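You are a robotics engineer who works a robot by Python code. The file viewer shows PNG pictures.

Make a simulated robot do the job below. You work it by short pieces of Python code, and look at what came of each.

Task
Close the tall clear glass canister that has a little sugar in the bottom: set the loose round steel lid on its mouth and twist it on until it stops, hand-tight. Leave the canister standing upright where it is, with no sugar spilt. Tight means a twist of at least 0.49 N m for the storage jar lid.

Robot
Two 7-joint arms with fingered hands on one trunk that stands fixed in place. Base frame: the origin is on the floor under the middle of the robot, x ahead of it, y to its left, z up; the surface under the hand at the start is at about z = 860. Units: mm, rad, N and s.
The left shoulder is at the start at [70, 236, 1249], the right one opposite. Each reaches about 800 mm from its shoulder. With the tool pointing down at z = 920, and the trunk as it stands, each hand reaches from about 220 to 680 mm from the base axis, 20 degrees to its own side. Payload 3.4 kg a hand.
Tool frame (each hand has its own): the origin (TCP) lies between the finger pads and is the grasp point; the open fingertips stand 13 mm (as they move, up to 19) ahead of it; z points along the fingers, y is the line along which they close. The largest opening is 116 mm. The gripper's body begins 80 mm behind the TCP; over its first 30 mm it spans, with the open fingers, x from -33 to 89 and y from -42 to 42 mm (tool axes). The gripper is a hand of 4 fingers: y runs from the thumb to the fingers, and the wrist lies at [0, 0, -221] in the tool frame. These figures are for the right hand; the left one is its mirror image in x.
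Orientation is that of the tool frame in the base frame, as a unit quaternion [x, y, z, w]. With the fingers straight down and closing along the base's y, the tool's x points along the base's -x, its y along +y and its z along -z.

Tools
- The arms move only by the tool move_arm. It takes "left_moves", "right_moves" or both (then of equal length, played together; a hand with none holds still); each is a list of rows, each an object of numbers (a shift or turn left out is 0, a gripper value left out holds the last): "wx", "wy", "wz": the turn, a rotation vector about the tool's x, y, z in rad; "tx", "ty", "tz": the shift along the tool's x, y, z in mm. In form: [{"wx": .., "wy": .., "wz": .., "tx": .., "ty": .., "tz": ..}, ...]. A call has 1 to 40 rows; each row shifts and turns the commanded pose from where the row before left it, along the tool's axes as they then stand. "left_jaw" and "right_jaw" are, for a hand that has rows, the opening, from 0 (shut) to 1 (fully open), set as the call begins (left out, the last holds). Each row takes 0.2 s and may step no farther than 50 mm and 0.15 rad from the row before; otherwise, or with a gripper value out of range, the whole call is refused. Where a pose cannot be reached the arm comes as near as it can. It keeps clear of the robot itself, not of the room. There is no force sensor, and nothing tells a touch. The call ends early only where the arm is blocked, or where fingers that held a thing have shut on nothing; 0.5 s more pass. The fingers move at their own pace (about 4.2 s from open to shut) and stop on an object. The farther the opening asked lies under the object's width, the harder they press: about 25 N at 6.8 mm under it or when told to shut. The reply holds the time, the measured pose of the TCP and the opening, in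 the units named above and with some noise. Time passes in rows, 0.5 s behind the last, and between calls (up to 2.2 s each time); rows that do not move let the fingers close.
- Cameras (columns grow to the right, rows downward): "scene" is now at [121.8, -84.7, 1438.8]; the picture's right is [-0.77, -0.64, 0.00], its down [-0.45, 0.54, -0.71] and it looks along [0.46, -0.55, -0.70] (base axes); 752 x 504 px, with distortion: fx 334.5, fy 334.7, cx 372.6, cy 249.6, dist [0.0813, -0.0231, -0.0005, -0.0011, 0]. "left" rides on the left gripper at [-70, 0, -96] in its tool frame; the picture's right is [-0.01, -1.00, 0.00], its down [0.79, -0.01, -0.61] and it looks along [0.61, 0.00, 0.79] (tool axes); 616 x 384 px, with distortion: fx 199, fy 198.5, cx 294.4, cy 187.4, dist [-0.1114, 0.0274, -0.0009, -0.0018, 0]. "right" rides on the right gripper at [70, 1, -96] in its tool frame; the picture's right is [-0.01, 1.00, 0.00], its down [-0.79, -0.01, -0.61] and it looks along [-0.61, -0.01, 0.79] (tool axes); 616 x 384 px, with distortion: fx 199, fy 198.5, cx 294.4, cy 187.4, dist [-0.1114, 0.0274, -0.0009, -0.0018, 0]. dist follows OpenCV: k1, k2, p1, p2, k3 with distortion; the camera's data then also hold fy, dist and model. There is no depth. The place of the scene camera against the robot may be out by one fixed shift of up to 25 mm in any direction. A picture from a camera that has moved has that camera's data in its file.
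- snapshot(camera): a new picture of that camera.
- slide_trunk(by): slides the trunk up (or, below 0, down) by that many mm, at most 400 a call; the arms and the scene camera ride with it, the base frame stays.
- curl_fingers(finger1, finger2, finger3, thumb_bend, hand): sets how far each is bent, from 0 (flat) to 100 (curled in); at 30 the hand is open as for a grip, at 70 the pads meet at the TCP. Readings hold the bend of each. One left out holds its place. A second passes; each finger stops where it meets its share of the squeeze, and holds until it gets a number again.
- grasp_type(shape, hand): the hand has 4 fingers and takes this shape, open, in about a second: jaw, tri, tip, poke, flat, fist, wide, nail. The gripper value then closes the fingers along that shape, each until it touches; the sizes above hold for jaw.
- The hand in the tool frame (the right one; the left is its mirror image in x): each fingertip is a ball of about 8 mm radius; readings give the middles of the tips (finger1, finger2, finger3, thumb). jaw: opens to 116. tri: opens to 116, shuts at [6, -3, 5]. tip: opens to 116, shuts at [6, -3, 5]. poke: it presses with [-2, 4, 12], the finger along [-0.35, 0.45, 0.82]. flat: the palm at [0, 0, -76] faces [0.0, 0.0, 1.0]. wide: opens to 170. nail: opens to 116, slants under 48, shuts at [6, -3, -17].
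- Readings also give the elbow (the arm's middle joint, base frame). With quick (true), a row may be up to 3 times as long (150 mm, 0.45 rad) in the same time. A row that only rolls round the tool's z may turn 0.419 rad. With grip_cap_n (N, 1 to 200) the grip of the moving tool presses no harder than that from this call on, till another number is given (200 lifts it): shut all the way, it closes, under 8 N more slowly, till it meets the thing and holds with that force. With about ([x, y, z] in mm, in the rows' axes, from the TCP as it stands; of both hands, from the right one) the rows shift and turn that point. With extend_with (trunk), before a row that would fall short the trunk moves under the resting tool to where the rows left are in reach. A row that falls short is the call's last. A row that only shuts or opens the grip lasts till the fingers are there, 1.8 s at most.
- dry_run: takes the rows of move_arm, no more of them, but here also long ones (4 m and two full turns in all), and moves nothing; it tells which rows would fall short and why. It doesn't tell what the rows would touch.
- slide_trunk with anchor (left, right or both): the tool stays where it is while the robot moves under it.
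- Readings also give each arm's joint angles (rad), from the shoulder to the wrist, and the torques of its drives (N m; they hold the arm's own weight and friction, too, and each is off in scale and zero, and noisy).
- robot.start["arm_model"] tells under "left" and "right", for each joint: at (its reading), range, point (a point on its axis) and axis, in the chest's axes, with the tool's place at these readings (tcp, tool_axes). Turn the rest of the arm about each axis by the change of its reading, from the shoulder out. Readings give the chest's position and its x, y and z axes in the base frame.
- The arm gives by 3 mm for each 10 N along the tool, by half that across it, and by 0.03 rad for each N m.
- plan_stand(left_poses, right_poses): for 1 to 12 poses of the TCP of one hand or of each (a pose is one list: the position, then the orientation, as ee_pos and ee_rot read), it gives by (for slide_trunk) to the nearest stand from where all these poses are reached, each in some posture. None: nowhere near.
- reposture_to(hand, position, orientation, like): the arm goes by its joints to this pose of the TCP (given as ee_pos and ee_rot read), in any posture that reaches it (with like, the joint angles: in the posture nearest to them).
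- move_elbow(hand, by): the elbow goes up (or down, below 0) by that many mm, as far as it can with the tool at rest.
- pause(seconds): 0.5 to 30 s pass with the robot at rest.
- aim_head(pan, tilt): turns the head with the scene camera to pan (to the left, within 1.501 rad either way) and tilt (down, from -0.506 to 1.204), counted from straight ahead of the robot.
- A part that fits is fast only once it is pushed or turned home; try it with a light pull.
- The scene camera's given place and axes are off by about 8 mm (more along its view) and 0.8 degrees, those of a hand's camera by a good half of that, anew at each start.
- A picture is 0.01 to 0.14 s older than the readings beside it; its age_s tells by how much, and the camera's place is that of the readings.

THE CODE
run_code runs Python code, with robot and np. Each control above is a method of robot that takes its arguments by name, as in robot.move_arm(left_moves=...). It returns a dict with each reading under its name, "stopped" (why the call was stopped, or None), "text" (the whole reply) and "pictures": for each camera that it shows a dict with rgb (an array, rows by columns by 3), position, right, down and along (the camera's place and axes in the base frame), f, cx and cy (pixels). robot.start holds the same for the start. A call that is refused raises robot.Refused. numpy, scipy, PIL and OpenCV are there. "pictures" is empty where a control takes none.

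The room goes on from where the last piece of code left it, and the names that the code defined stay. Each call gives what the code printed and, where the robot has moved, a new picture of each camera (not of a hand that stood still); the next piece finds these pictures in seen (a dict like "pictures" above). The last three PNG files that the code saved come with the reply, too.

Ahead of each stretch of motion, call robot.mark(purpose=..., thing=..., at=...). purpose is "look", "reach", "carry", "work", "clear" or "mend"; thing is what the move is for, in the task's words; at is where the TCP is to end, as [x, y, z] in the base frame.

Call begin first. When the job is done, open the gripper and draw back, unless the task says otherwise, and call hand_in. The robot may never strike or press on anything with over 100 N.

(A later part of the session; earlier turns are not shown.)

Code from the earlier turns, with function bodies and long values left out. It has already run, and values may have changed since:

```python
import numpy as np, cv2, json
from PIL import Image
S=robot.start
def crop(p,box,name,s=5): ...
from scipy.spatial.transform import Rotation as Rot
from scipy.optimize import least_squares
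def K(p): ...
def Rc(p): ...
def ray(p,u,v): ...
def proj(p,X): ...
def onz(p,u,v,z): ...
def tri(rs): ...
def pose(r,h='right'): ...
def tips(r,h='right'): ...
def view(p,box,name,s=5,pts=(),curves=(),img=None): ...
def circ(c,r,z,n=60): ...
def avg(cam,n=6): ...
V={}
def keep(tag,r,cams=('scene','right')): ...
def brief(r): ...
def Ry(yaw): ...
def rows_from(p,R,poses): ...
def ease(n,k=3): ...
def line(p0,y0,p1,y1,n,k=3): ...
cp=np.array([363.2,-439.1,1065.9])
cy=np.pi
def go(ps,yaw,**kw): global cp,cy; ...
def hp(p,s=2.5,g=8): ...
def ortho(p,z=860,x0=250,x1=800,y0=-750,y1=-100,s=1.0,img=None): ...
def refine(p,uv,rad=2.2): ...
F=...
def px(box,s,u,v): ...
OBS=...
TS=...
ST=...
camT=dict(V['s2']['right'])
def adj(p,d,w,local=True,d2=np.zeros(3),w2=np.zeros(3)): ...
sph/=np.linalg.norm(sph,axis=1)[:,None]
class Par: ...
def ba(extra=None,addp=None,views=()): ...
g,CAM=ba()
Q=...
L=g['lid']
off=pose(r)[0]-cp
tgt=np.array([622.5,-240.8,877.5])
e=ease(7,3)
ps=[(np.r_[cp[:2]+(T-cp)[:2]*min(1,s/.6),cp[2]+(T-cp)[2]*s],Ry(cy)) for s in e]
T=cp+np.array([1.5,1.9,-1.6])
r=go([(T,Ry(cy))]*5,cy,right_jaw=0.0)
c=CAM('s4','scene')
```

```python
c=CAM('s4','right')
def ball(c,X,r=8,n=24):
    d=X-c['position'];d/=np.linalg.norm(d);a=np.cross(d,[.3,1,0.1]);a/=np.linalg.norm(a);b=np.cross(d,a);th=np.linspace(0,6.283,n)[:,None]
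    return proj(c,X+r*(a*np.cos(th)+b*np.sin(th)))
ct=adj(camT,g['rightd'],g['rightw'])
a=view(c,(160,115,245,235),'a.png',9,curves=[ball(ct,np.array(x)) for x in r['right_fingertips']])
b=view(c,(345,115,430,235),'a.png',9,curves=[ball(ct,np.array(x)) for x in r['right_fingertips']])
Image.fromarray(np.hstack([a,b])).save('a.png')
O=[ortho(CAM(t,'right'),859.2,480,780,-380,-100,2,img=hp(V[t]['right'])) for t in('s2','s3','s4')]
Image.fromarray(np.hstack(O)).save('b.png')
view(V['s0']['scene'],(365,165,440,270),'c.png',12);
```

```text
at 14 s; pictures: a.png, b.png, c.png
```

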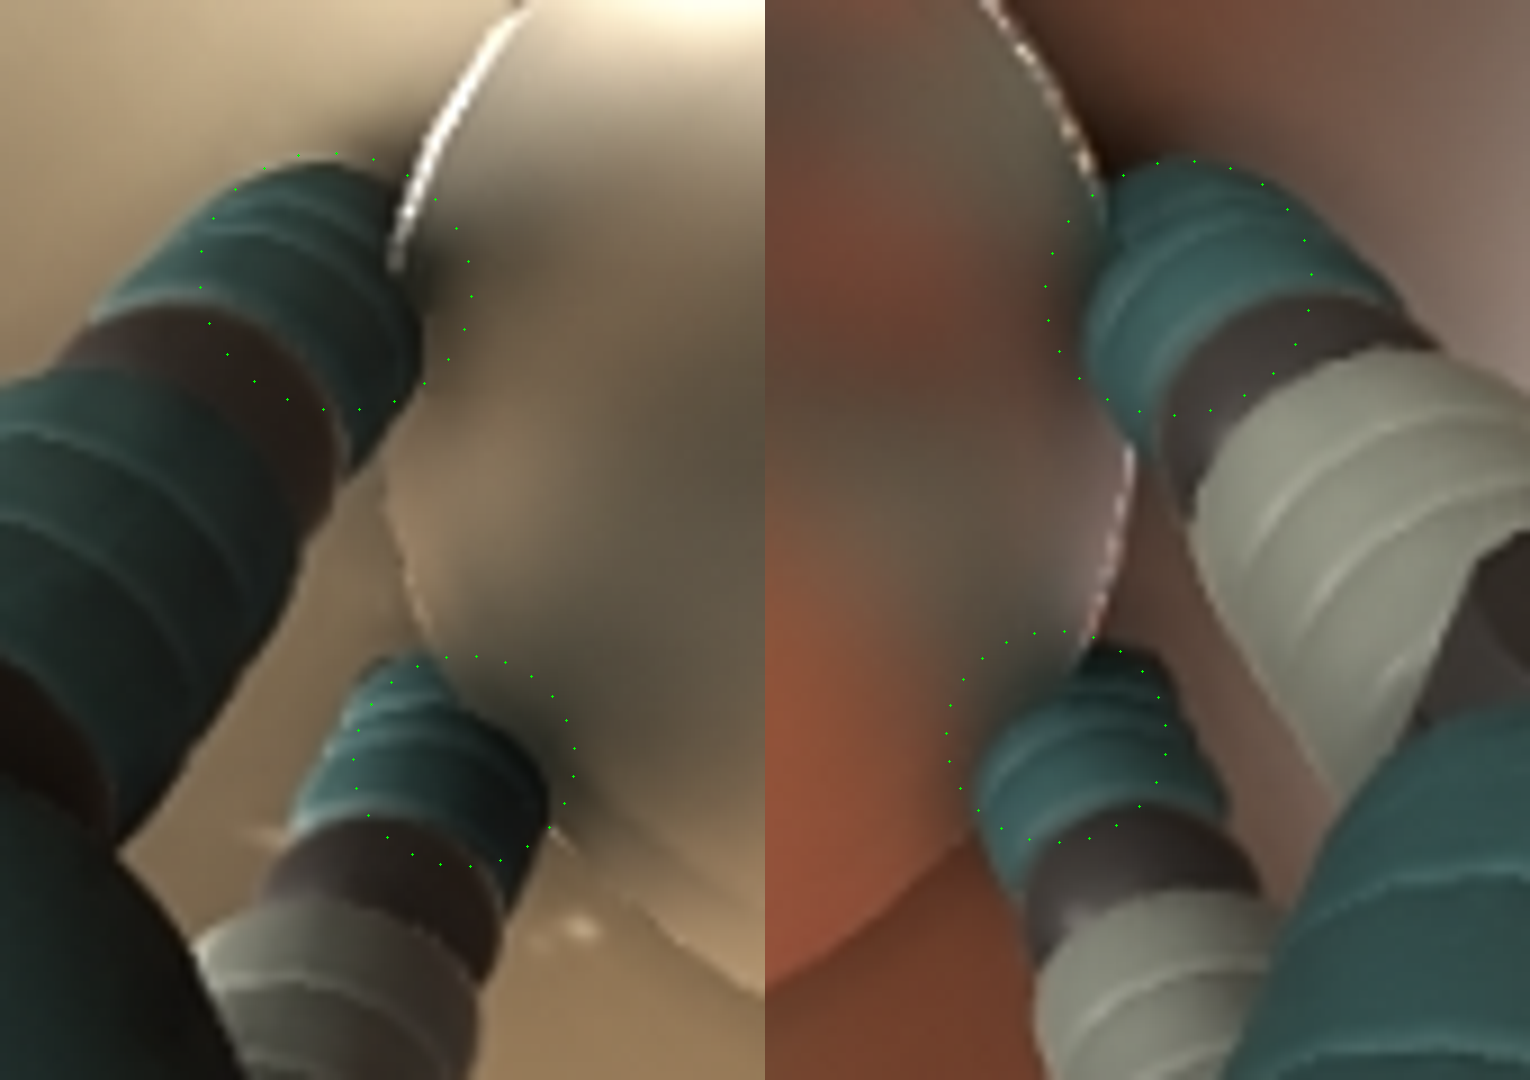

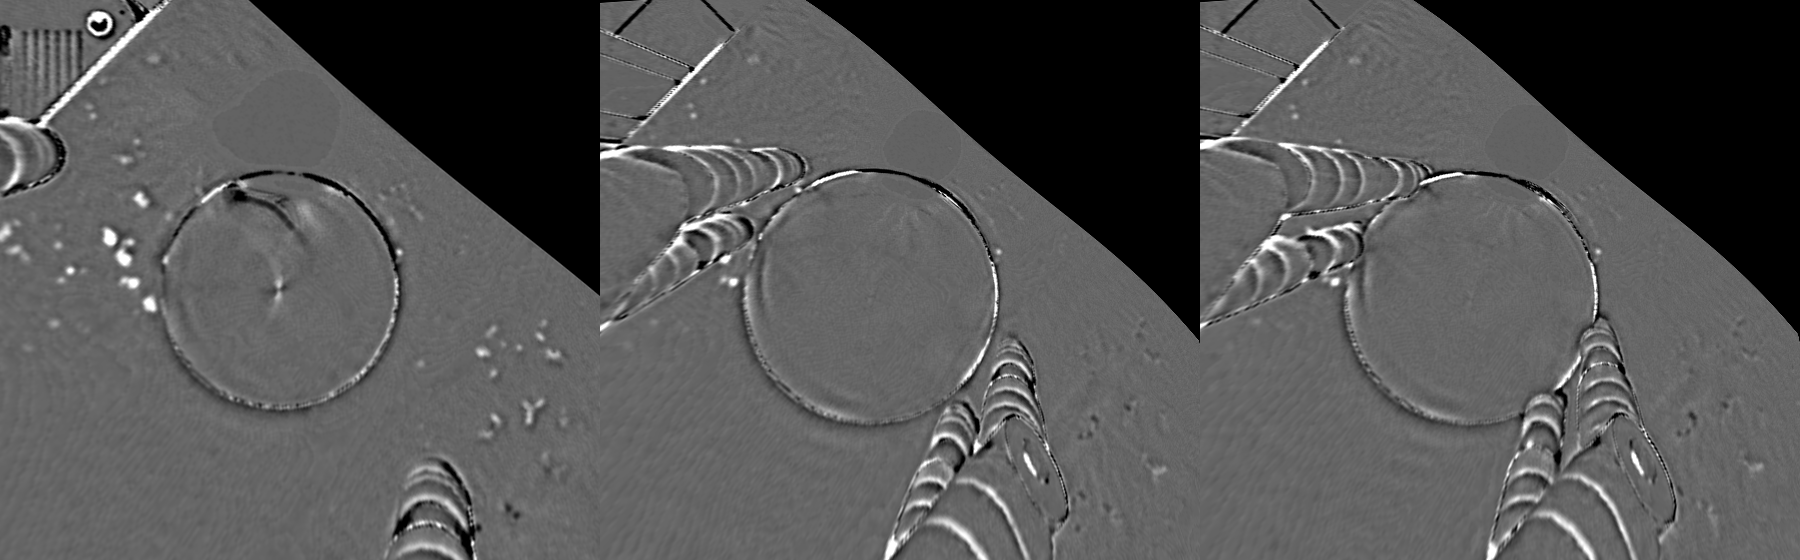

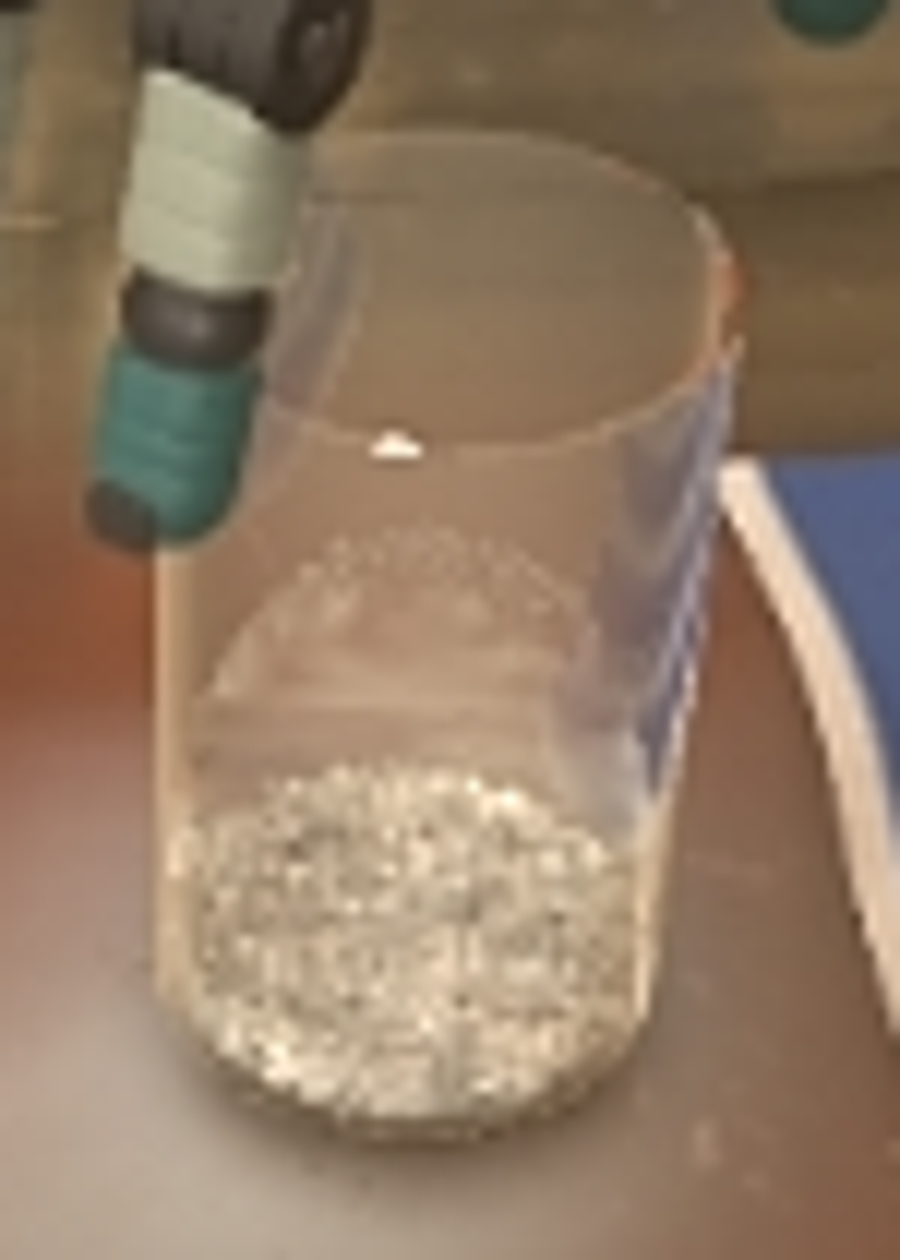

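```python
SIL=[];RIM=[];BASE=[]
def addp_(L_,t,c,box,s,pts):
    for u,v in pts: L_.append((t,c,px(box,s,u,v)))
addp_(SIL,'s0','scene',(365,165),12,[(157,600),(157,800),(158,970),(738,380),(705,630),(672,830),(648,1000)])
addp_(RIM,'s0','scene',(365,165),12,[(430,130),(600,152),(700,215),(722,340),(620,420),(500,447),(330,432)])
addp_(BASE,'s0','scene',(365,165),12,[(410,1145),(250,1090),(570,1100)])
addp_(SIL,'s0','right',(150,80),4,[(372,275),(340,337),(305,407),(200,160),(165,194)])
addp_(BASE,'s0','right',(150,80),4,[(280,123),(345,152),(381,225)])
addp_(SIL,'s1','right',(0,0),3,[(690,520),(660,590),(630,655),(375,559)])
addp_(BASE,'s1','right',(0,0),3,[(600,388),(700,470)])
addp_(SIL,'s2','right',(130,0),4,[(763,1180),(767,1225)])
def jarres(g,C,show):
    o=[];J=g['jar']
    for t,c,q in SIL:
        a,d=ray(C[t,c],*q); n=np.array([-d[1],d[0]]);n/=np.linalg.norm(n); o.append(abs((J-a[:2])@n)-g['jr'][0])
    for L_,z,rr in((RIM,g['jz'][0],g['jrr'][0]),(BASE,g['zt'][0]+2,g['jrb'][0])):
        for t,c,q in L_: o.append(np.linalg.norm(onz(C[t,c],*q,z)[:2]-J)-rr)
    if show: print('jar res',np.round(o,1))
    return np.array(o)/1.0
def jarp(P): P.add('jar',[456.,-595],20);P.add('jr',52.,5);P.add('jrr',50.,5);P.add('jrb',51.,5);P.add('jz',1030.,20)
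g,CAM=ba(jarres,jarp)
def jarc(c): 
    J=g['jar'];return [proj(c,circ(J,g['jrr'][0],g['jz'][0])),proj(c,circ(J,g['jr'][0],g['zt'][0]+3))]
c=CAM('s0','scene');view(c,(365,165,440,270),'a.png',10,curves=jarc(c))
c=CAM('s0','right');view(c,(130,100,260,230),'b.png',8,curves=jarc(c))
c=CAM('s1','right');view(c,(90,115,250,280),'c.png',7,curves=jarc(c));
```

```text
s0 right lid [-1.27  0.84]
tips [ 0.22  0.13 -0.15 -0.29  0.1  -0.79  0.27  0.14]
scene tip s0 right 1 [-0.3  -0.42]
scene tip s0 right 0 [0.19 0.41]
scene tip s0 right 2 [ 0.15 -0.44]
scene tip s0 right 3 [0.29 0.14]
scene tip s0 left 3 [-3.93  0.78]
jar res [ 0.4 -0.1 -0.7  0.7  1.  -0.1 -0.3  1.7  0.3 -0.7 -0.5 -1.7 -0.4  0.5
  0.1  0.4 -0.4 -0.3 -1.   0.9  0.4 -0.5 -0.6 -0.2  1.   0.9 -2.  -0.5
  0.7  0.2 -0.4  0.4  0.1]
rightd [0.3 2.5 0.9] +- [0.5 0.9 1.1]
rightw [0.0027 0.0026 0.0036] +- [0.0022 0.0023 0.0029]
leftd [-2.9  0.5 -2.4] +- [1.3 2.  2.2]
leftw [-0.0013  0.0069  0.0035] +- [0.004  0.0032 0.0035]
scened [ 4.3  0.6 25.2] +- [2.  2.3 1.6]
scenew [0.0016 0.0027 0.0038] +- [0.0042 0.0032 0.0027]
zt [859.3] +- [1.5]
rt [7.6] +- [0.5]
lid [ 622.5 -240.7  875.9] +- [0.7 0.7 1.8]
cloth [ 291.1 -549.7  860.7] +- [1.  1.4 2. ]
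jar [ 455.5 -592.3] +- [1.  1.1]
jr [49.9] +- [0.4]
jrr [48.4] +- [0.5]
jrb [49.6] +- [0.9]
jz [1024.5] +- [1.4]
at 14 s; pictures: a.png, b.png, c.png
```

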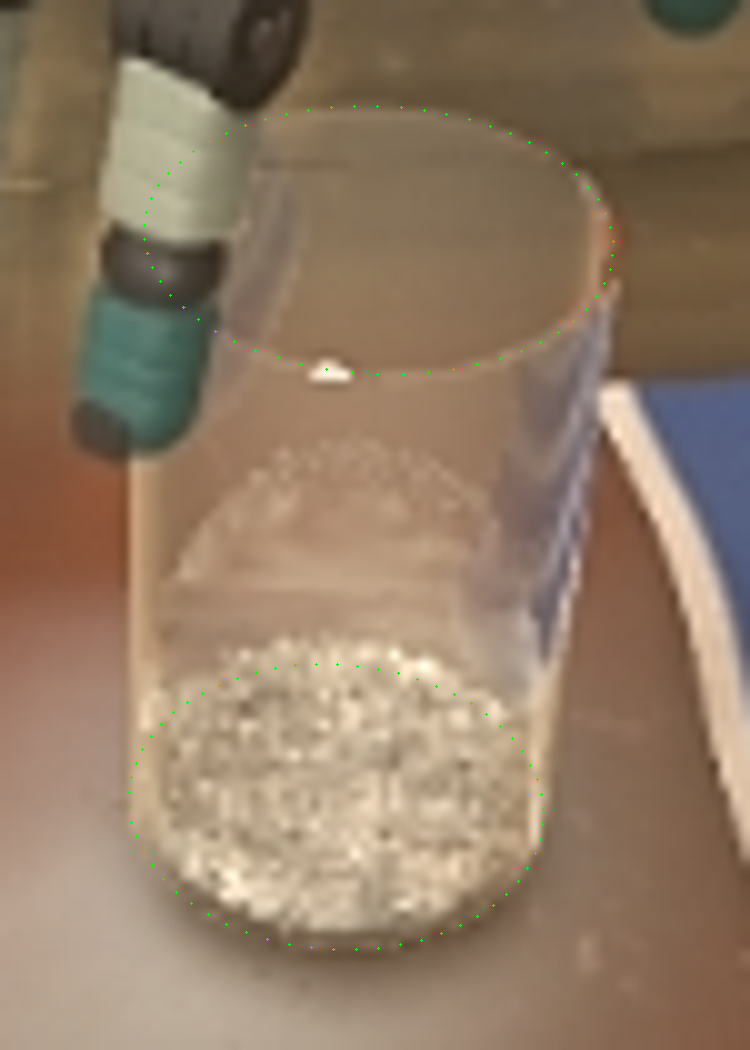

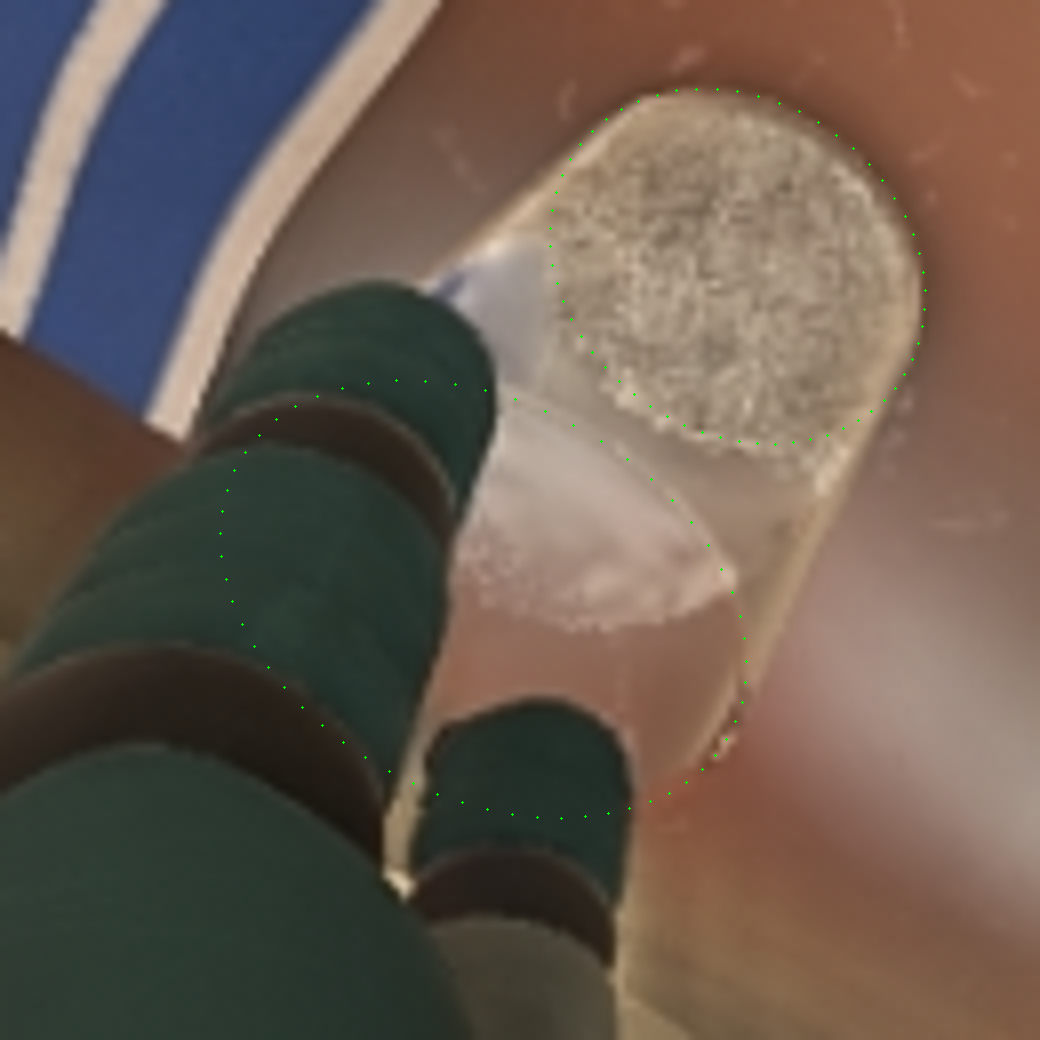

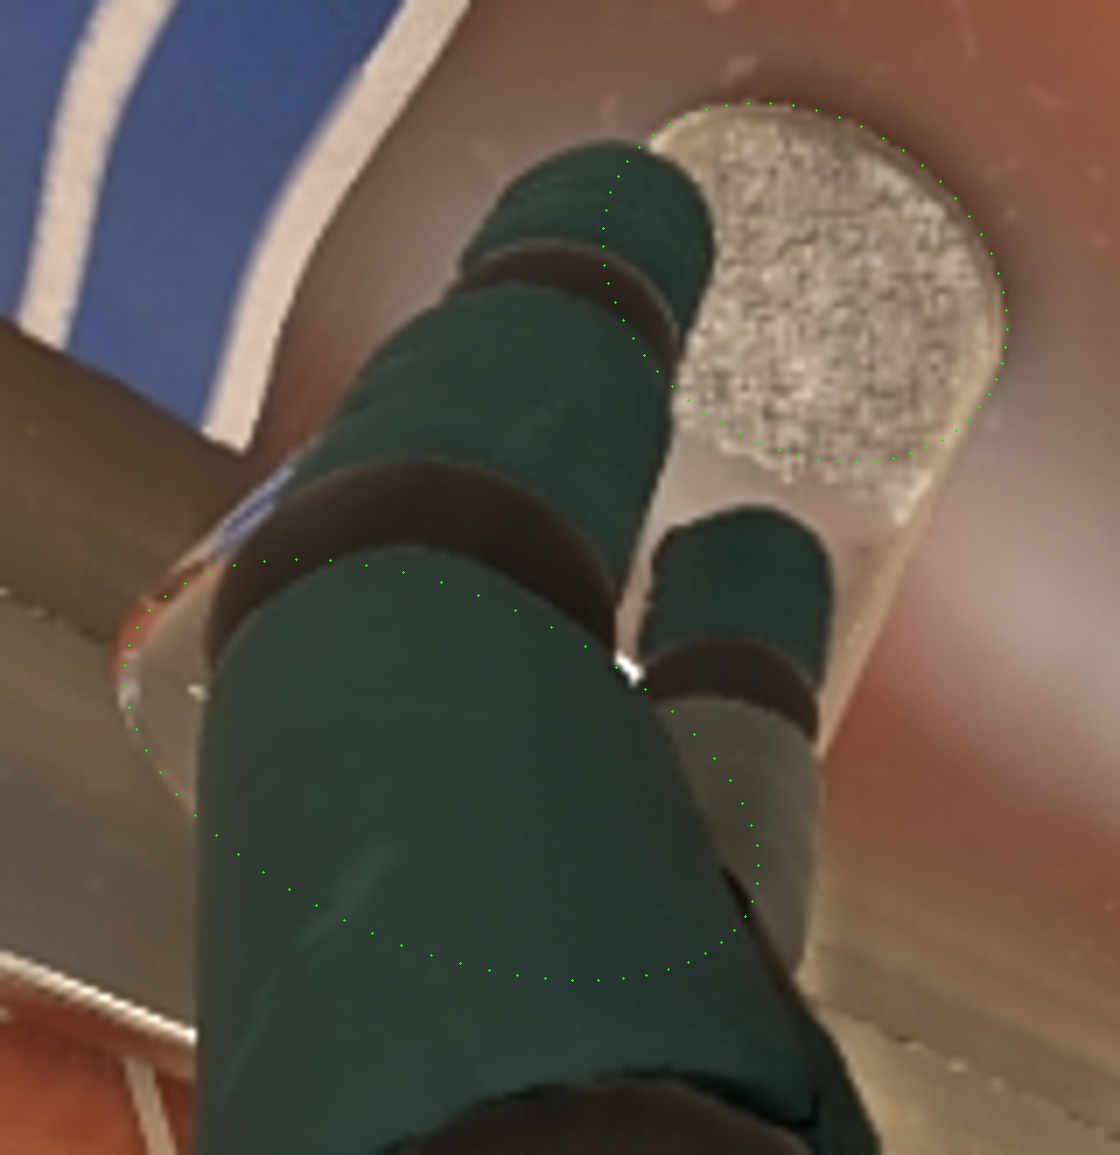

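```python
def bez(Ps,n,k=3):
    Ps=np.array(Ps,float); t=np.linspace(0,1,400)[:,None]; from math import comb; m=len(Ps)-1
    B=sum(comb(m,i)*t**i*(1-t)**(m-i)*Ps[i] for i in range(m+1)); s=np.r_[0,np.cumsum(np.linalg.norm(np.diff(B,axis=0),axis=1))]
    return [np.array([np.interp(e*s[-1],s,B[:,j]) for j in range(3)]) for e in ease(n,k)]
robot.mark(purpose='carry',thing='round steel lid',at=[455.5,-592.3,1036])
ps=[(p,Ry(cy)) for p in bez([cp,cp+[0,0,110],[590,-305,1070],[540,-411,1082]],13,4)]
print(robot.dry_run(right_moves=rows_from(cp,Ry(cy),ps+[([455.5,-592.3,1082],Ry(cy)),([455.5,-592.3,1025],Ry(cy))]))['text'])
r=go(ps,cy)
keep('s5',r)
c=CAM('s5','right');view(c,(170,60,450,330),'a.png',5,curves=jarc(c))
c=CAM('s5','scene');view(c,(360,115,450,240),'b.png',9,curves=jarc(c));
```

```text
every row is in reach
right fingertips at the last pose, as now bent (base frame): [[510.0, -612.0, 1022.0], [486.0, -642.0, 1022.0], [400.0, -569.0, 1022.0], [426.0, -541.0, 1022.0]]
t 16.3 stop stopped in row 10 (right hand): the held thing left the tool; the commanded pose is now the measured one pos [ 563.7 -357.8 1070.8] yaw 0.8754 z [-7.0e-04  6.3e-03 -1.0e+00] gap 15.0
  q [1.943, 0.791, -1.721, 1.073, -1.395, 1.792, -2.162] tau [13.3, -3.22, 6.52, -0.82, -0.03, -0.37, -0.01]
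  tips [[19.2, 9.2, 3.0], [-19.1, 10.3, 3.9], [-18.8, -10.0, 3.4], [19.5, -16.9, 4.2]] bend [70.0, 69.0, 69.0, 63.0] chest [3.5, -2.4, 1146.8]
time: 16.3
left_ee_pos: [473.4, -28.5, 1072.0]
left_ee_rot: [0.0, 1.0, 0.001, -0.001]
left_finger_gap: 116.1
left_shape: jaw
left_bend: [30.0, 30.0, 30.0, 30.0]
left_fingertips: [[-19.4, 65.9, 5.4], [18.1, 65.9, 4.7], [18.3, -65.4, 4.7], [-18.9, -66.0, 5.5]]
left_joint angles: [2.192, 0.058, -1.95, 1.257, -0.88, 1.492, -0.52]
left_joint torques: [12.33, 2.86, 3.7, -1.91, -0.25, -0.1, 0.01]
left_elbow: [298.2, 223.5, 1298.5]
right_ee_pos: [563.7, -357.8, 1070.8]
right_ee_rot: [0.906, 0.424, 0.001, -0.003]
right_finger_gap: 15.0
right_shape: jaw
right_bend: [70.0, 69.0, 69.0, 63.0]
right_fingertips: [[19.2, 9.2, 3.0], [-19.1, 10.3, 3.9], [-18.8, -10.0, 3.4], [19.5, -16.9, 4.2]]
right_joint angles: [1.943, 0.791, -1.721, 1.073, -1.395, 1.792, -2.162]
right_joint torques: [13.3, -3.22, 6.52, -0.82, -0.03, -0.37, -0.01]
right_elbow: [268.1, -411.8, 1221.0]
right joints allow a turn about the tool's z of: [5.236, -0.698]
trunk travel left (down, up): [-655.0, 285.0]
chest position: [3.5, -2.4, 1146.8]
chest axes: [[1.0, 0.0001, -0.0028], [-0.0001, 1.0, 0.0018], [0.0028, -0.0018, 1.0]]
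head pan, tilt: [-0.876, 0.775]
stopped in row 10 (right hand): the held thing left the tool; the commanded pose is now the measured one
at 17 s; pictures: scene, right, a.png, b.png
```

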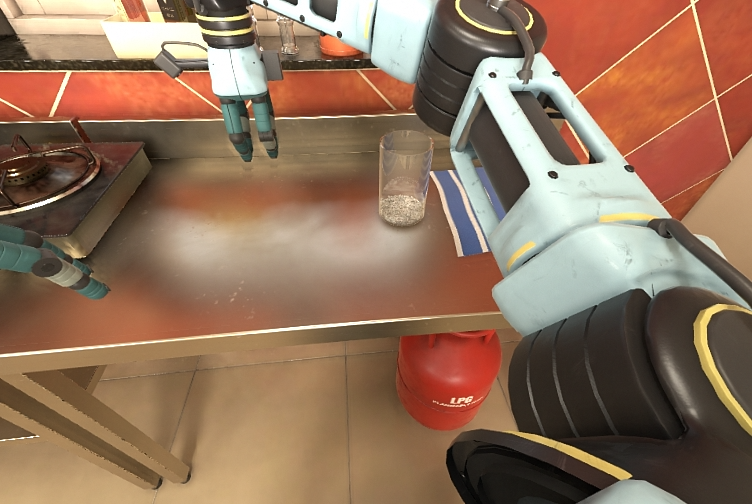

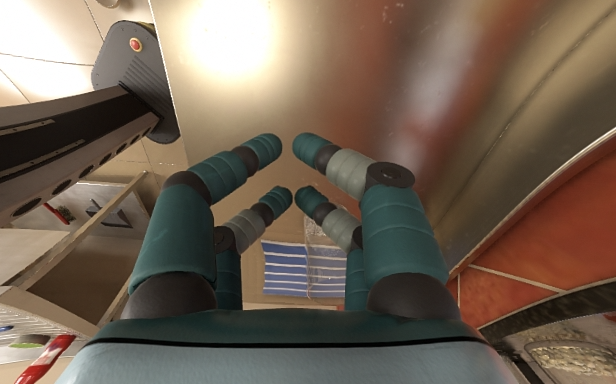

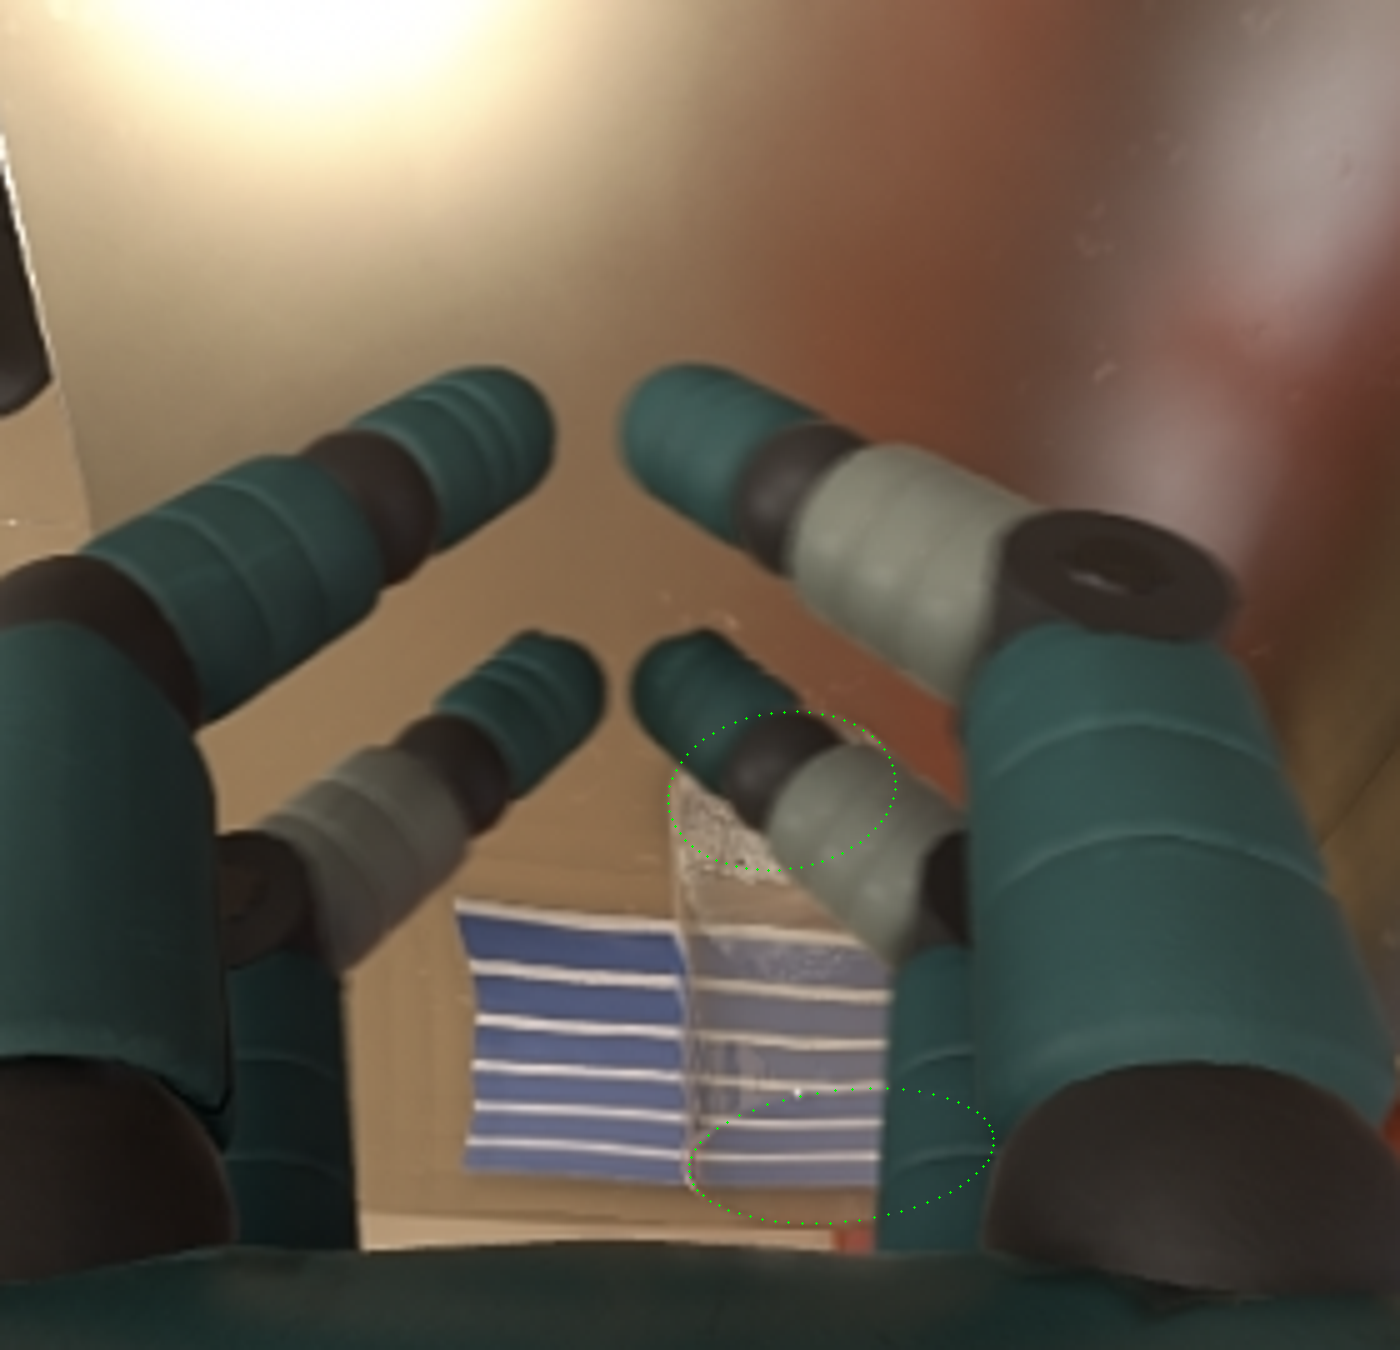

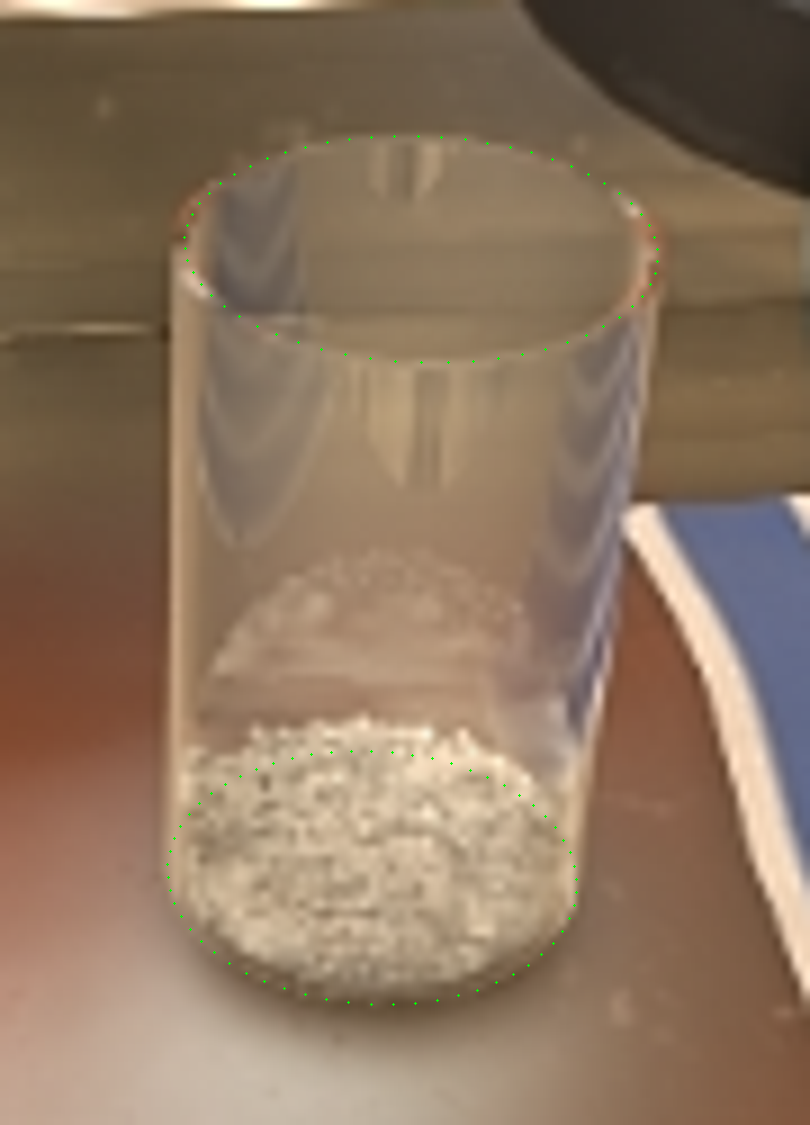

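```python
keep('s6',r,('scene','right','left'))
view(V['s6']['left'],(0,0,616,384),'a.png',3)
view(V['s6']['scene'],(0,0,752,504),'b.png',2)
view(V['s6']['right'],(0,0,616,384),'c.png',3);
```

```text
at 19 s; pictures: a.png, b.png, c.png
```

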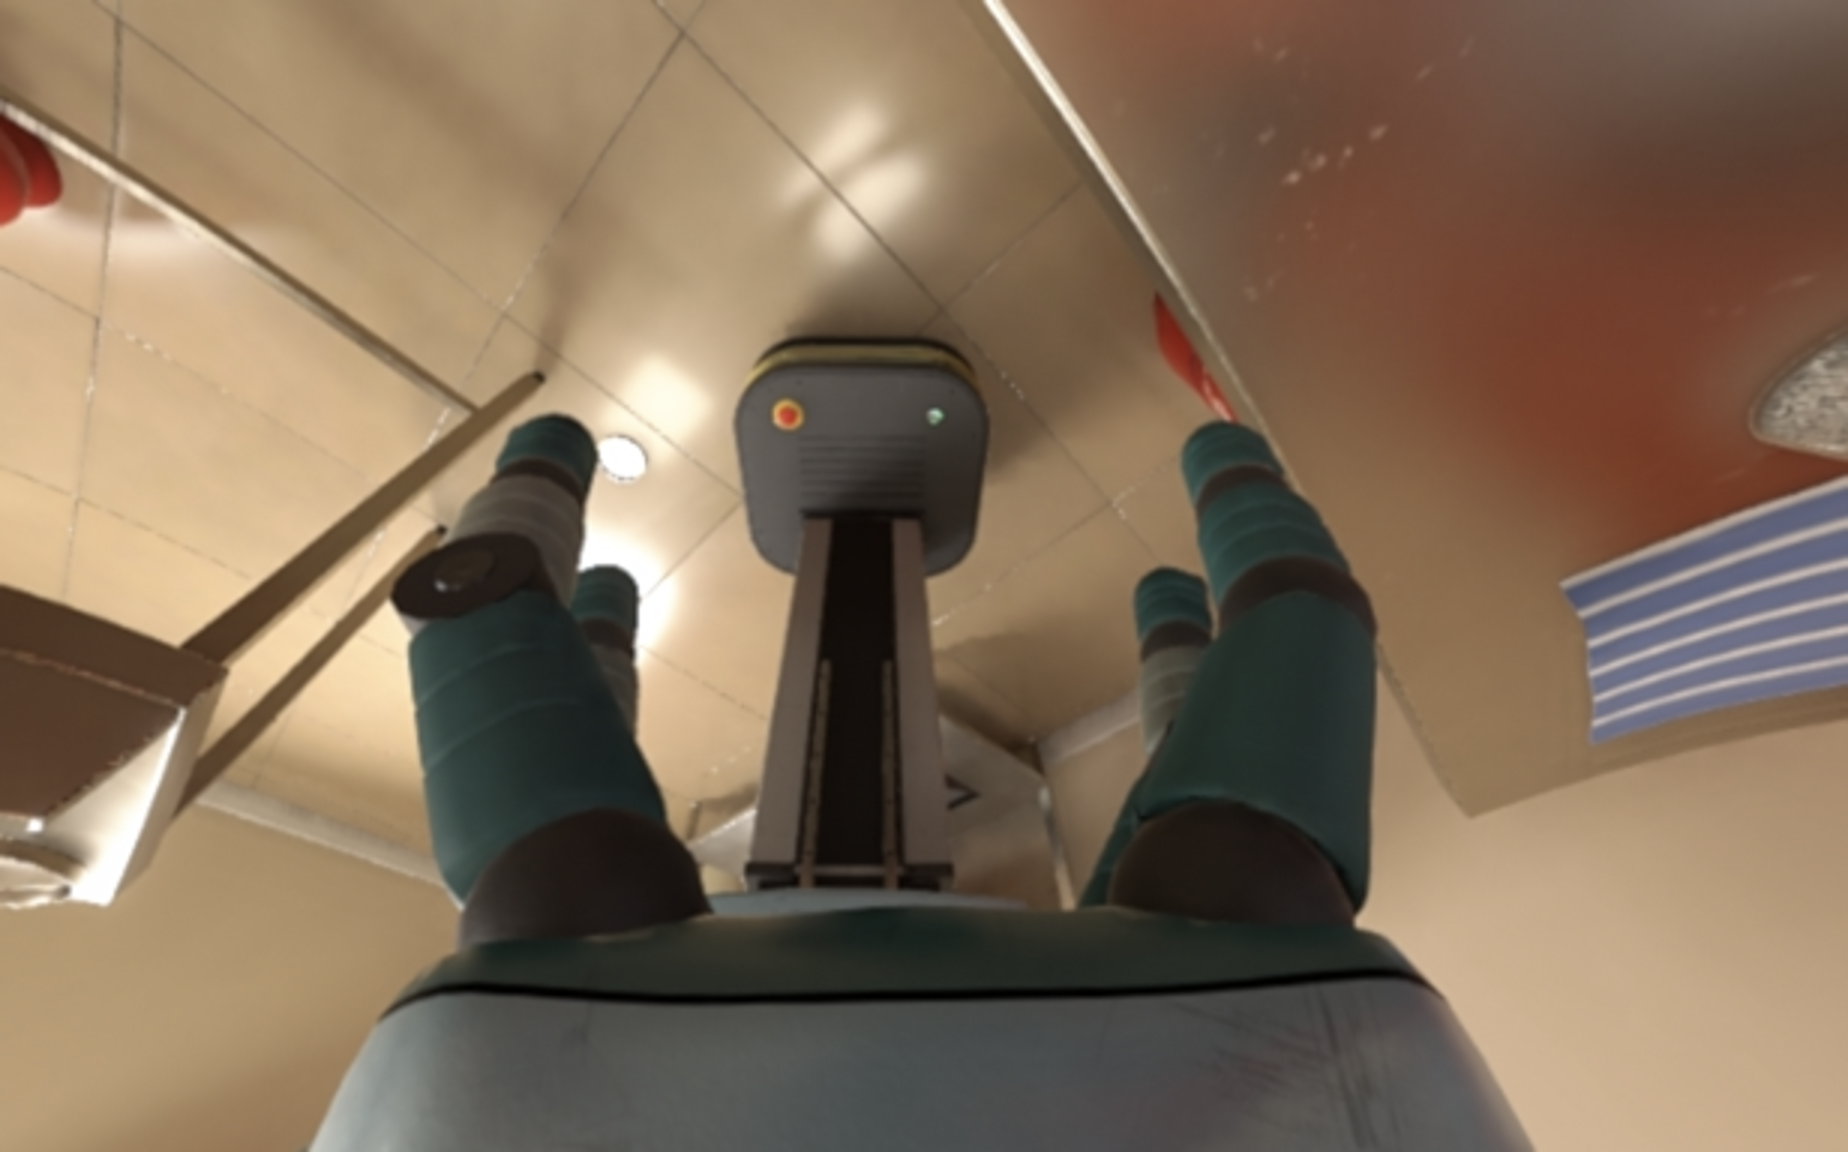

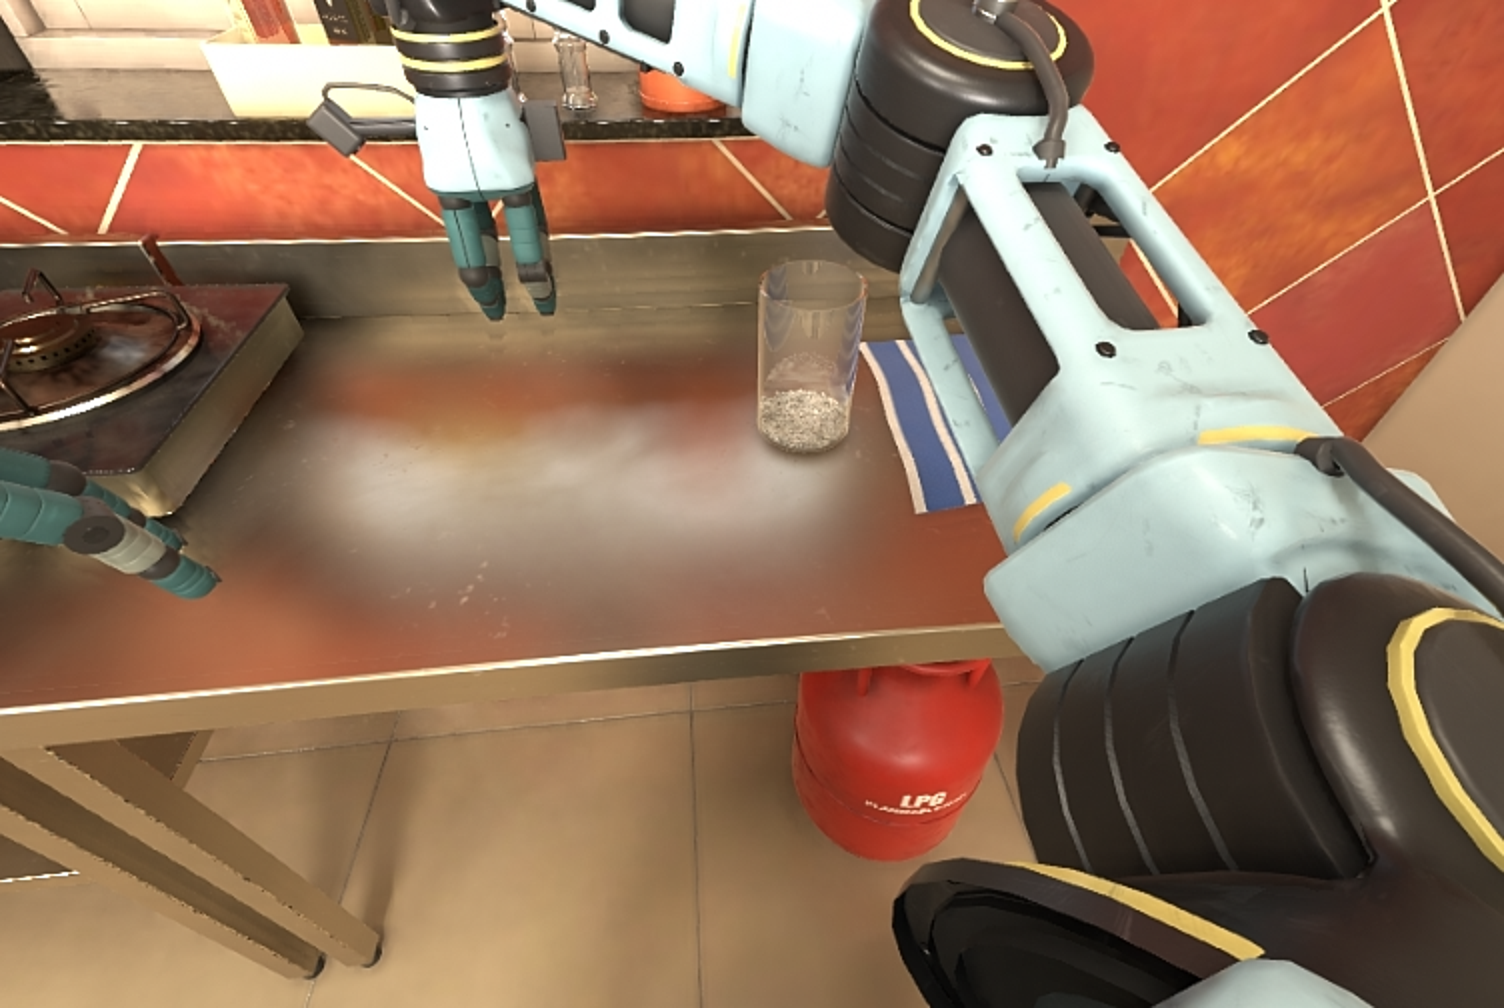

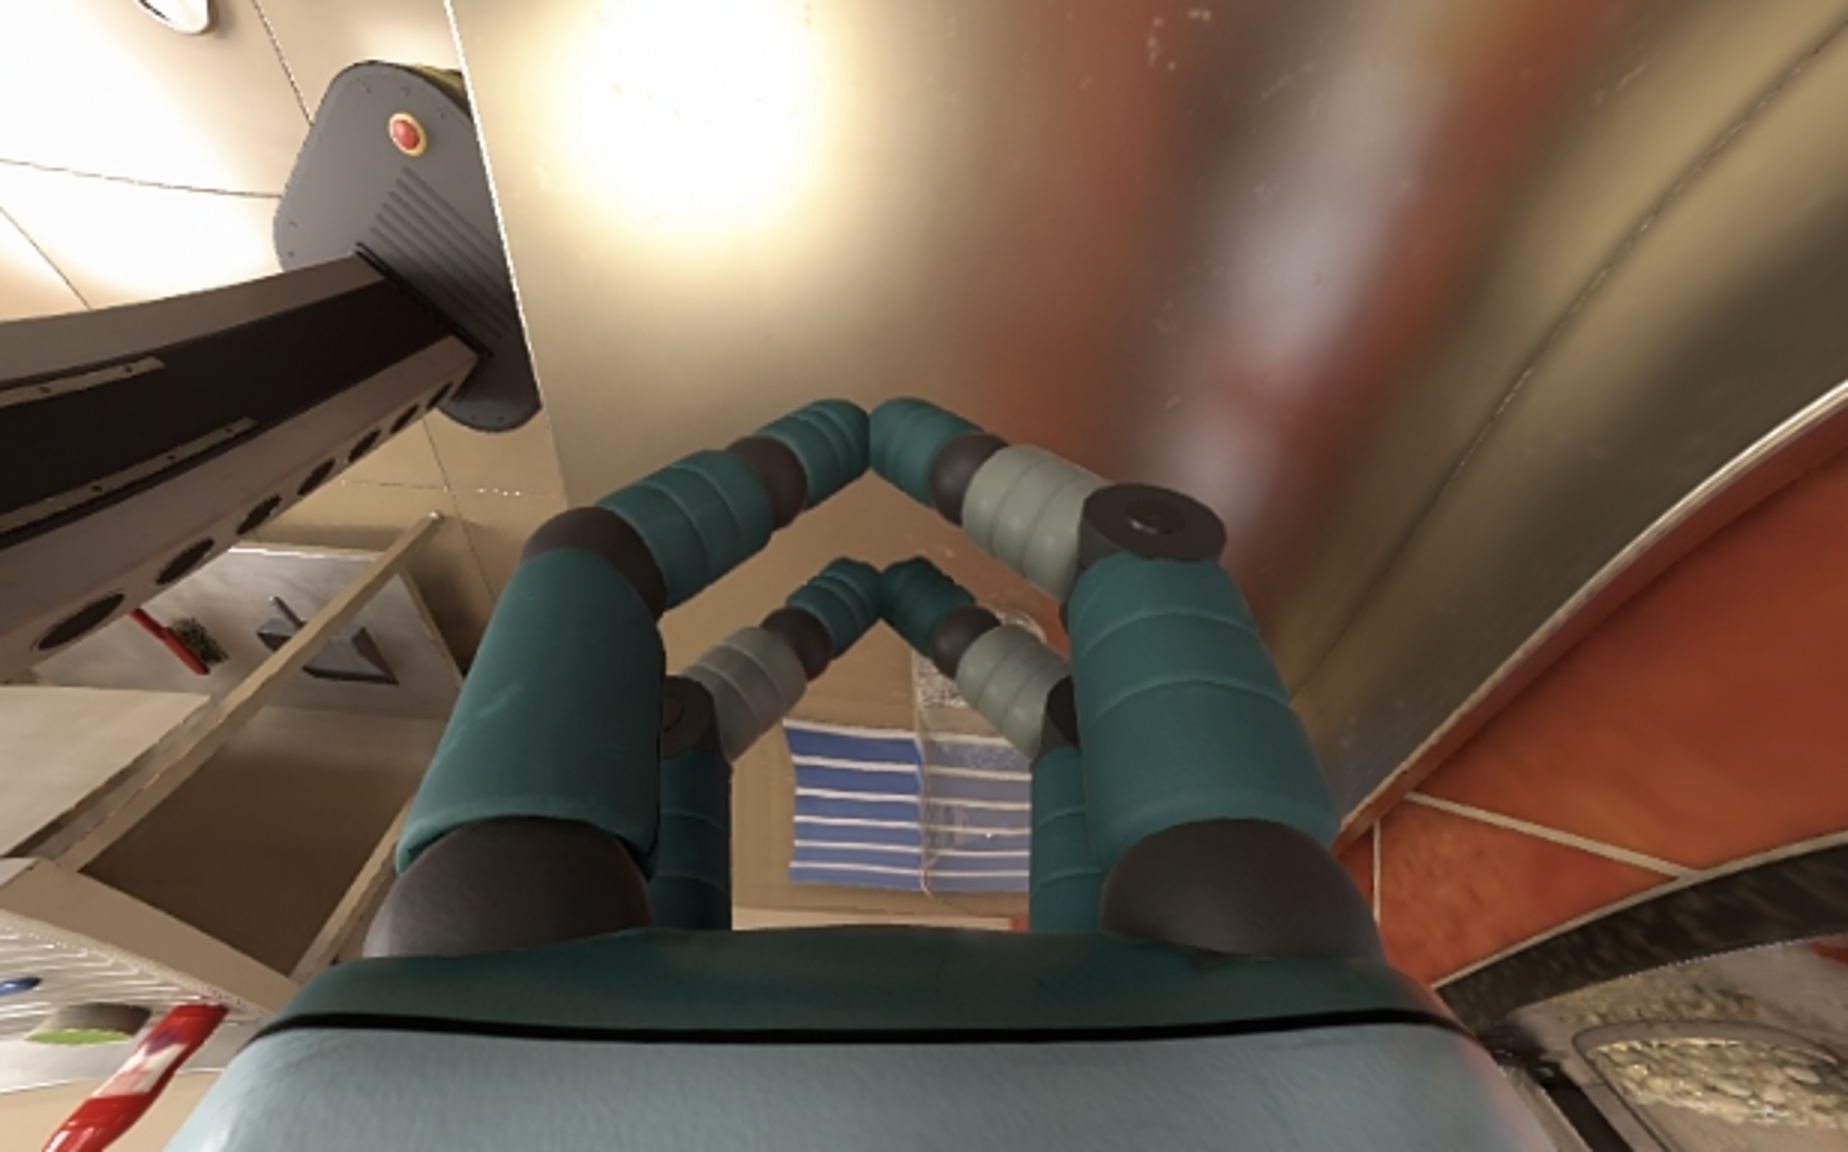

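```python
keep('s7',r,('right','left'))
cl=CAM('s7','left');cr=CAM('s7','right')
FL=onz(cl,*px((0,0),3,623,457),16);print(FL,onz(cr,*px((0,0),3,190,33),10))
for n,uv,z in [('leg1',(540,378),0),('leg2',(443,530),0),('base fl',(745,385),150),('base fr',(980,385),150),('base f',(860,338),30),('base bl',(765,565),150)]:
    print(n,onz(cl,*px((0,0),3,*uv),z).round())
for z in (750,800,860): print('left table corner',onz(cl,*px((0,0),3,228,672),z).round(),onz(cl,*px((0,0),3,0,585),z).round(),onz(cl,*px((0,0),3,108,905),z).round())
view(cl,(180,125,240,180),'a.png',14,curves=[proj(cl,circ(FL,54,16,24))])
view(cr,(20,0,100,40),'b.png',14,curves=[proj(cr,circ(FL,54,16,24))])
for yd in range(0,360,45):
    print(yd,robot.plan_stand(left_poses=[[FL[0],FL[1],14]+list(Ry(np.radians(yd)).as_quat())])['text'])
```

```text
[-54.44891233 530.74461288  16.        ] [-106.9865455   498.81523935   10.        ]
leg1 [122. 671.   0.]
leg2 [-259. 1056.    0.]
base fl [157. 211. 150.]
base fr [ 160. -205.  150.]
base f [204.  10.  30.]
base bl [-247.  218.  150.]
left table corner [ 56. 727. 750.] [187. 852. 750.] [-619. 1442.  750.]
left table corner [114. 637. 800.] [229. 747. 800.] [-480. 1267.  800.]
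left table corner [184. 529. 860.] [281. 622. 860.] [-314. 1057.  860.]
0 by: -600.0
45 by: -600.0
90 by: -600.0
135 by: -600.0
180 by: -600.0
225 by: -600.0
270 by: -600.0
315 by: -600.0
at 19 s; pictures: scene, right, a.png, b.png
```

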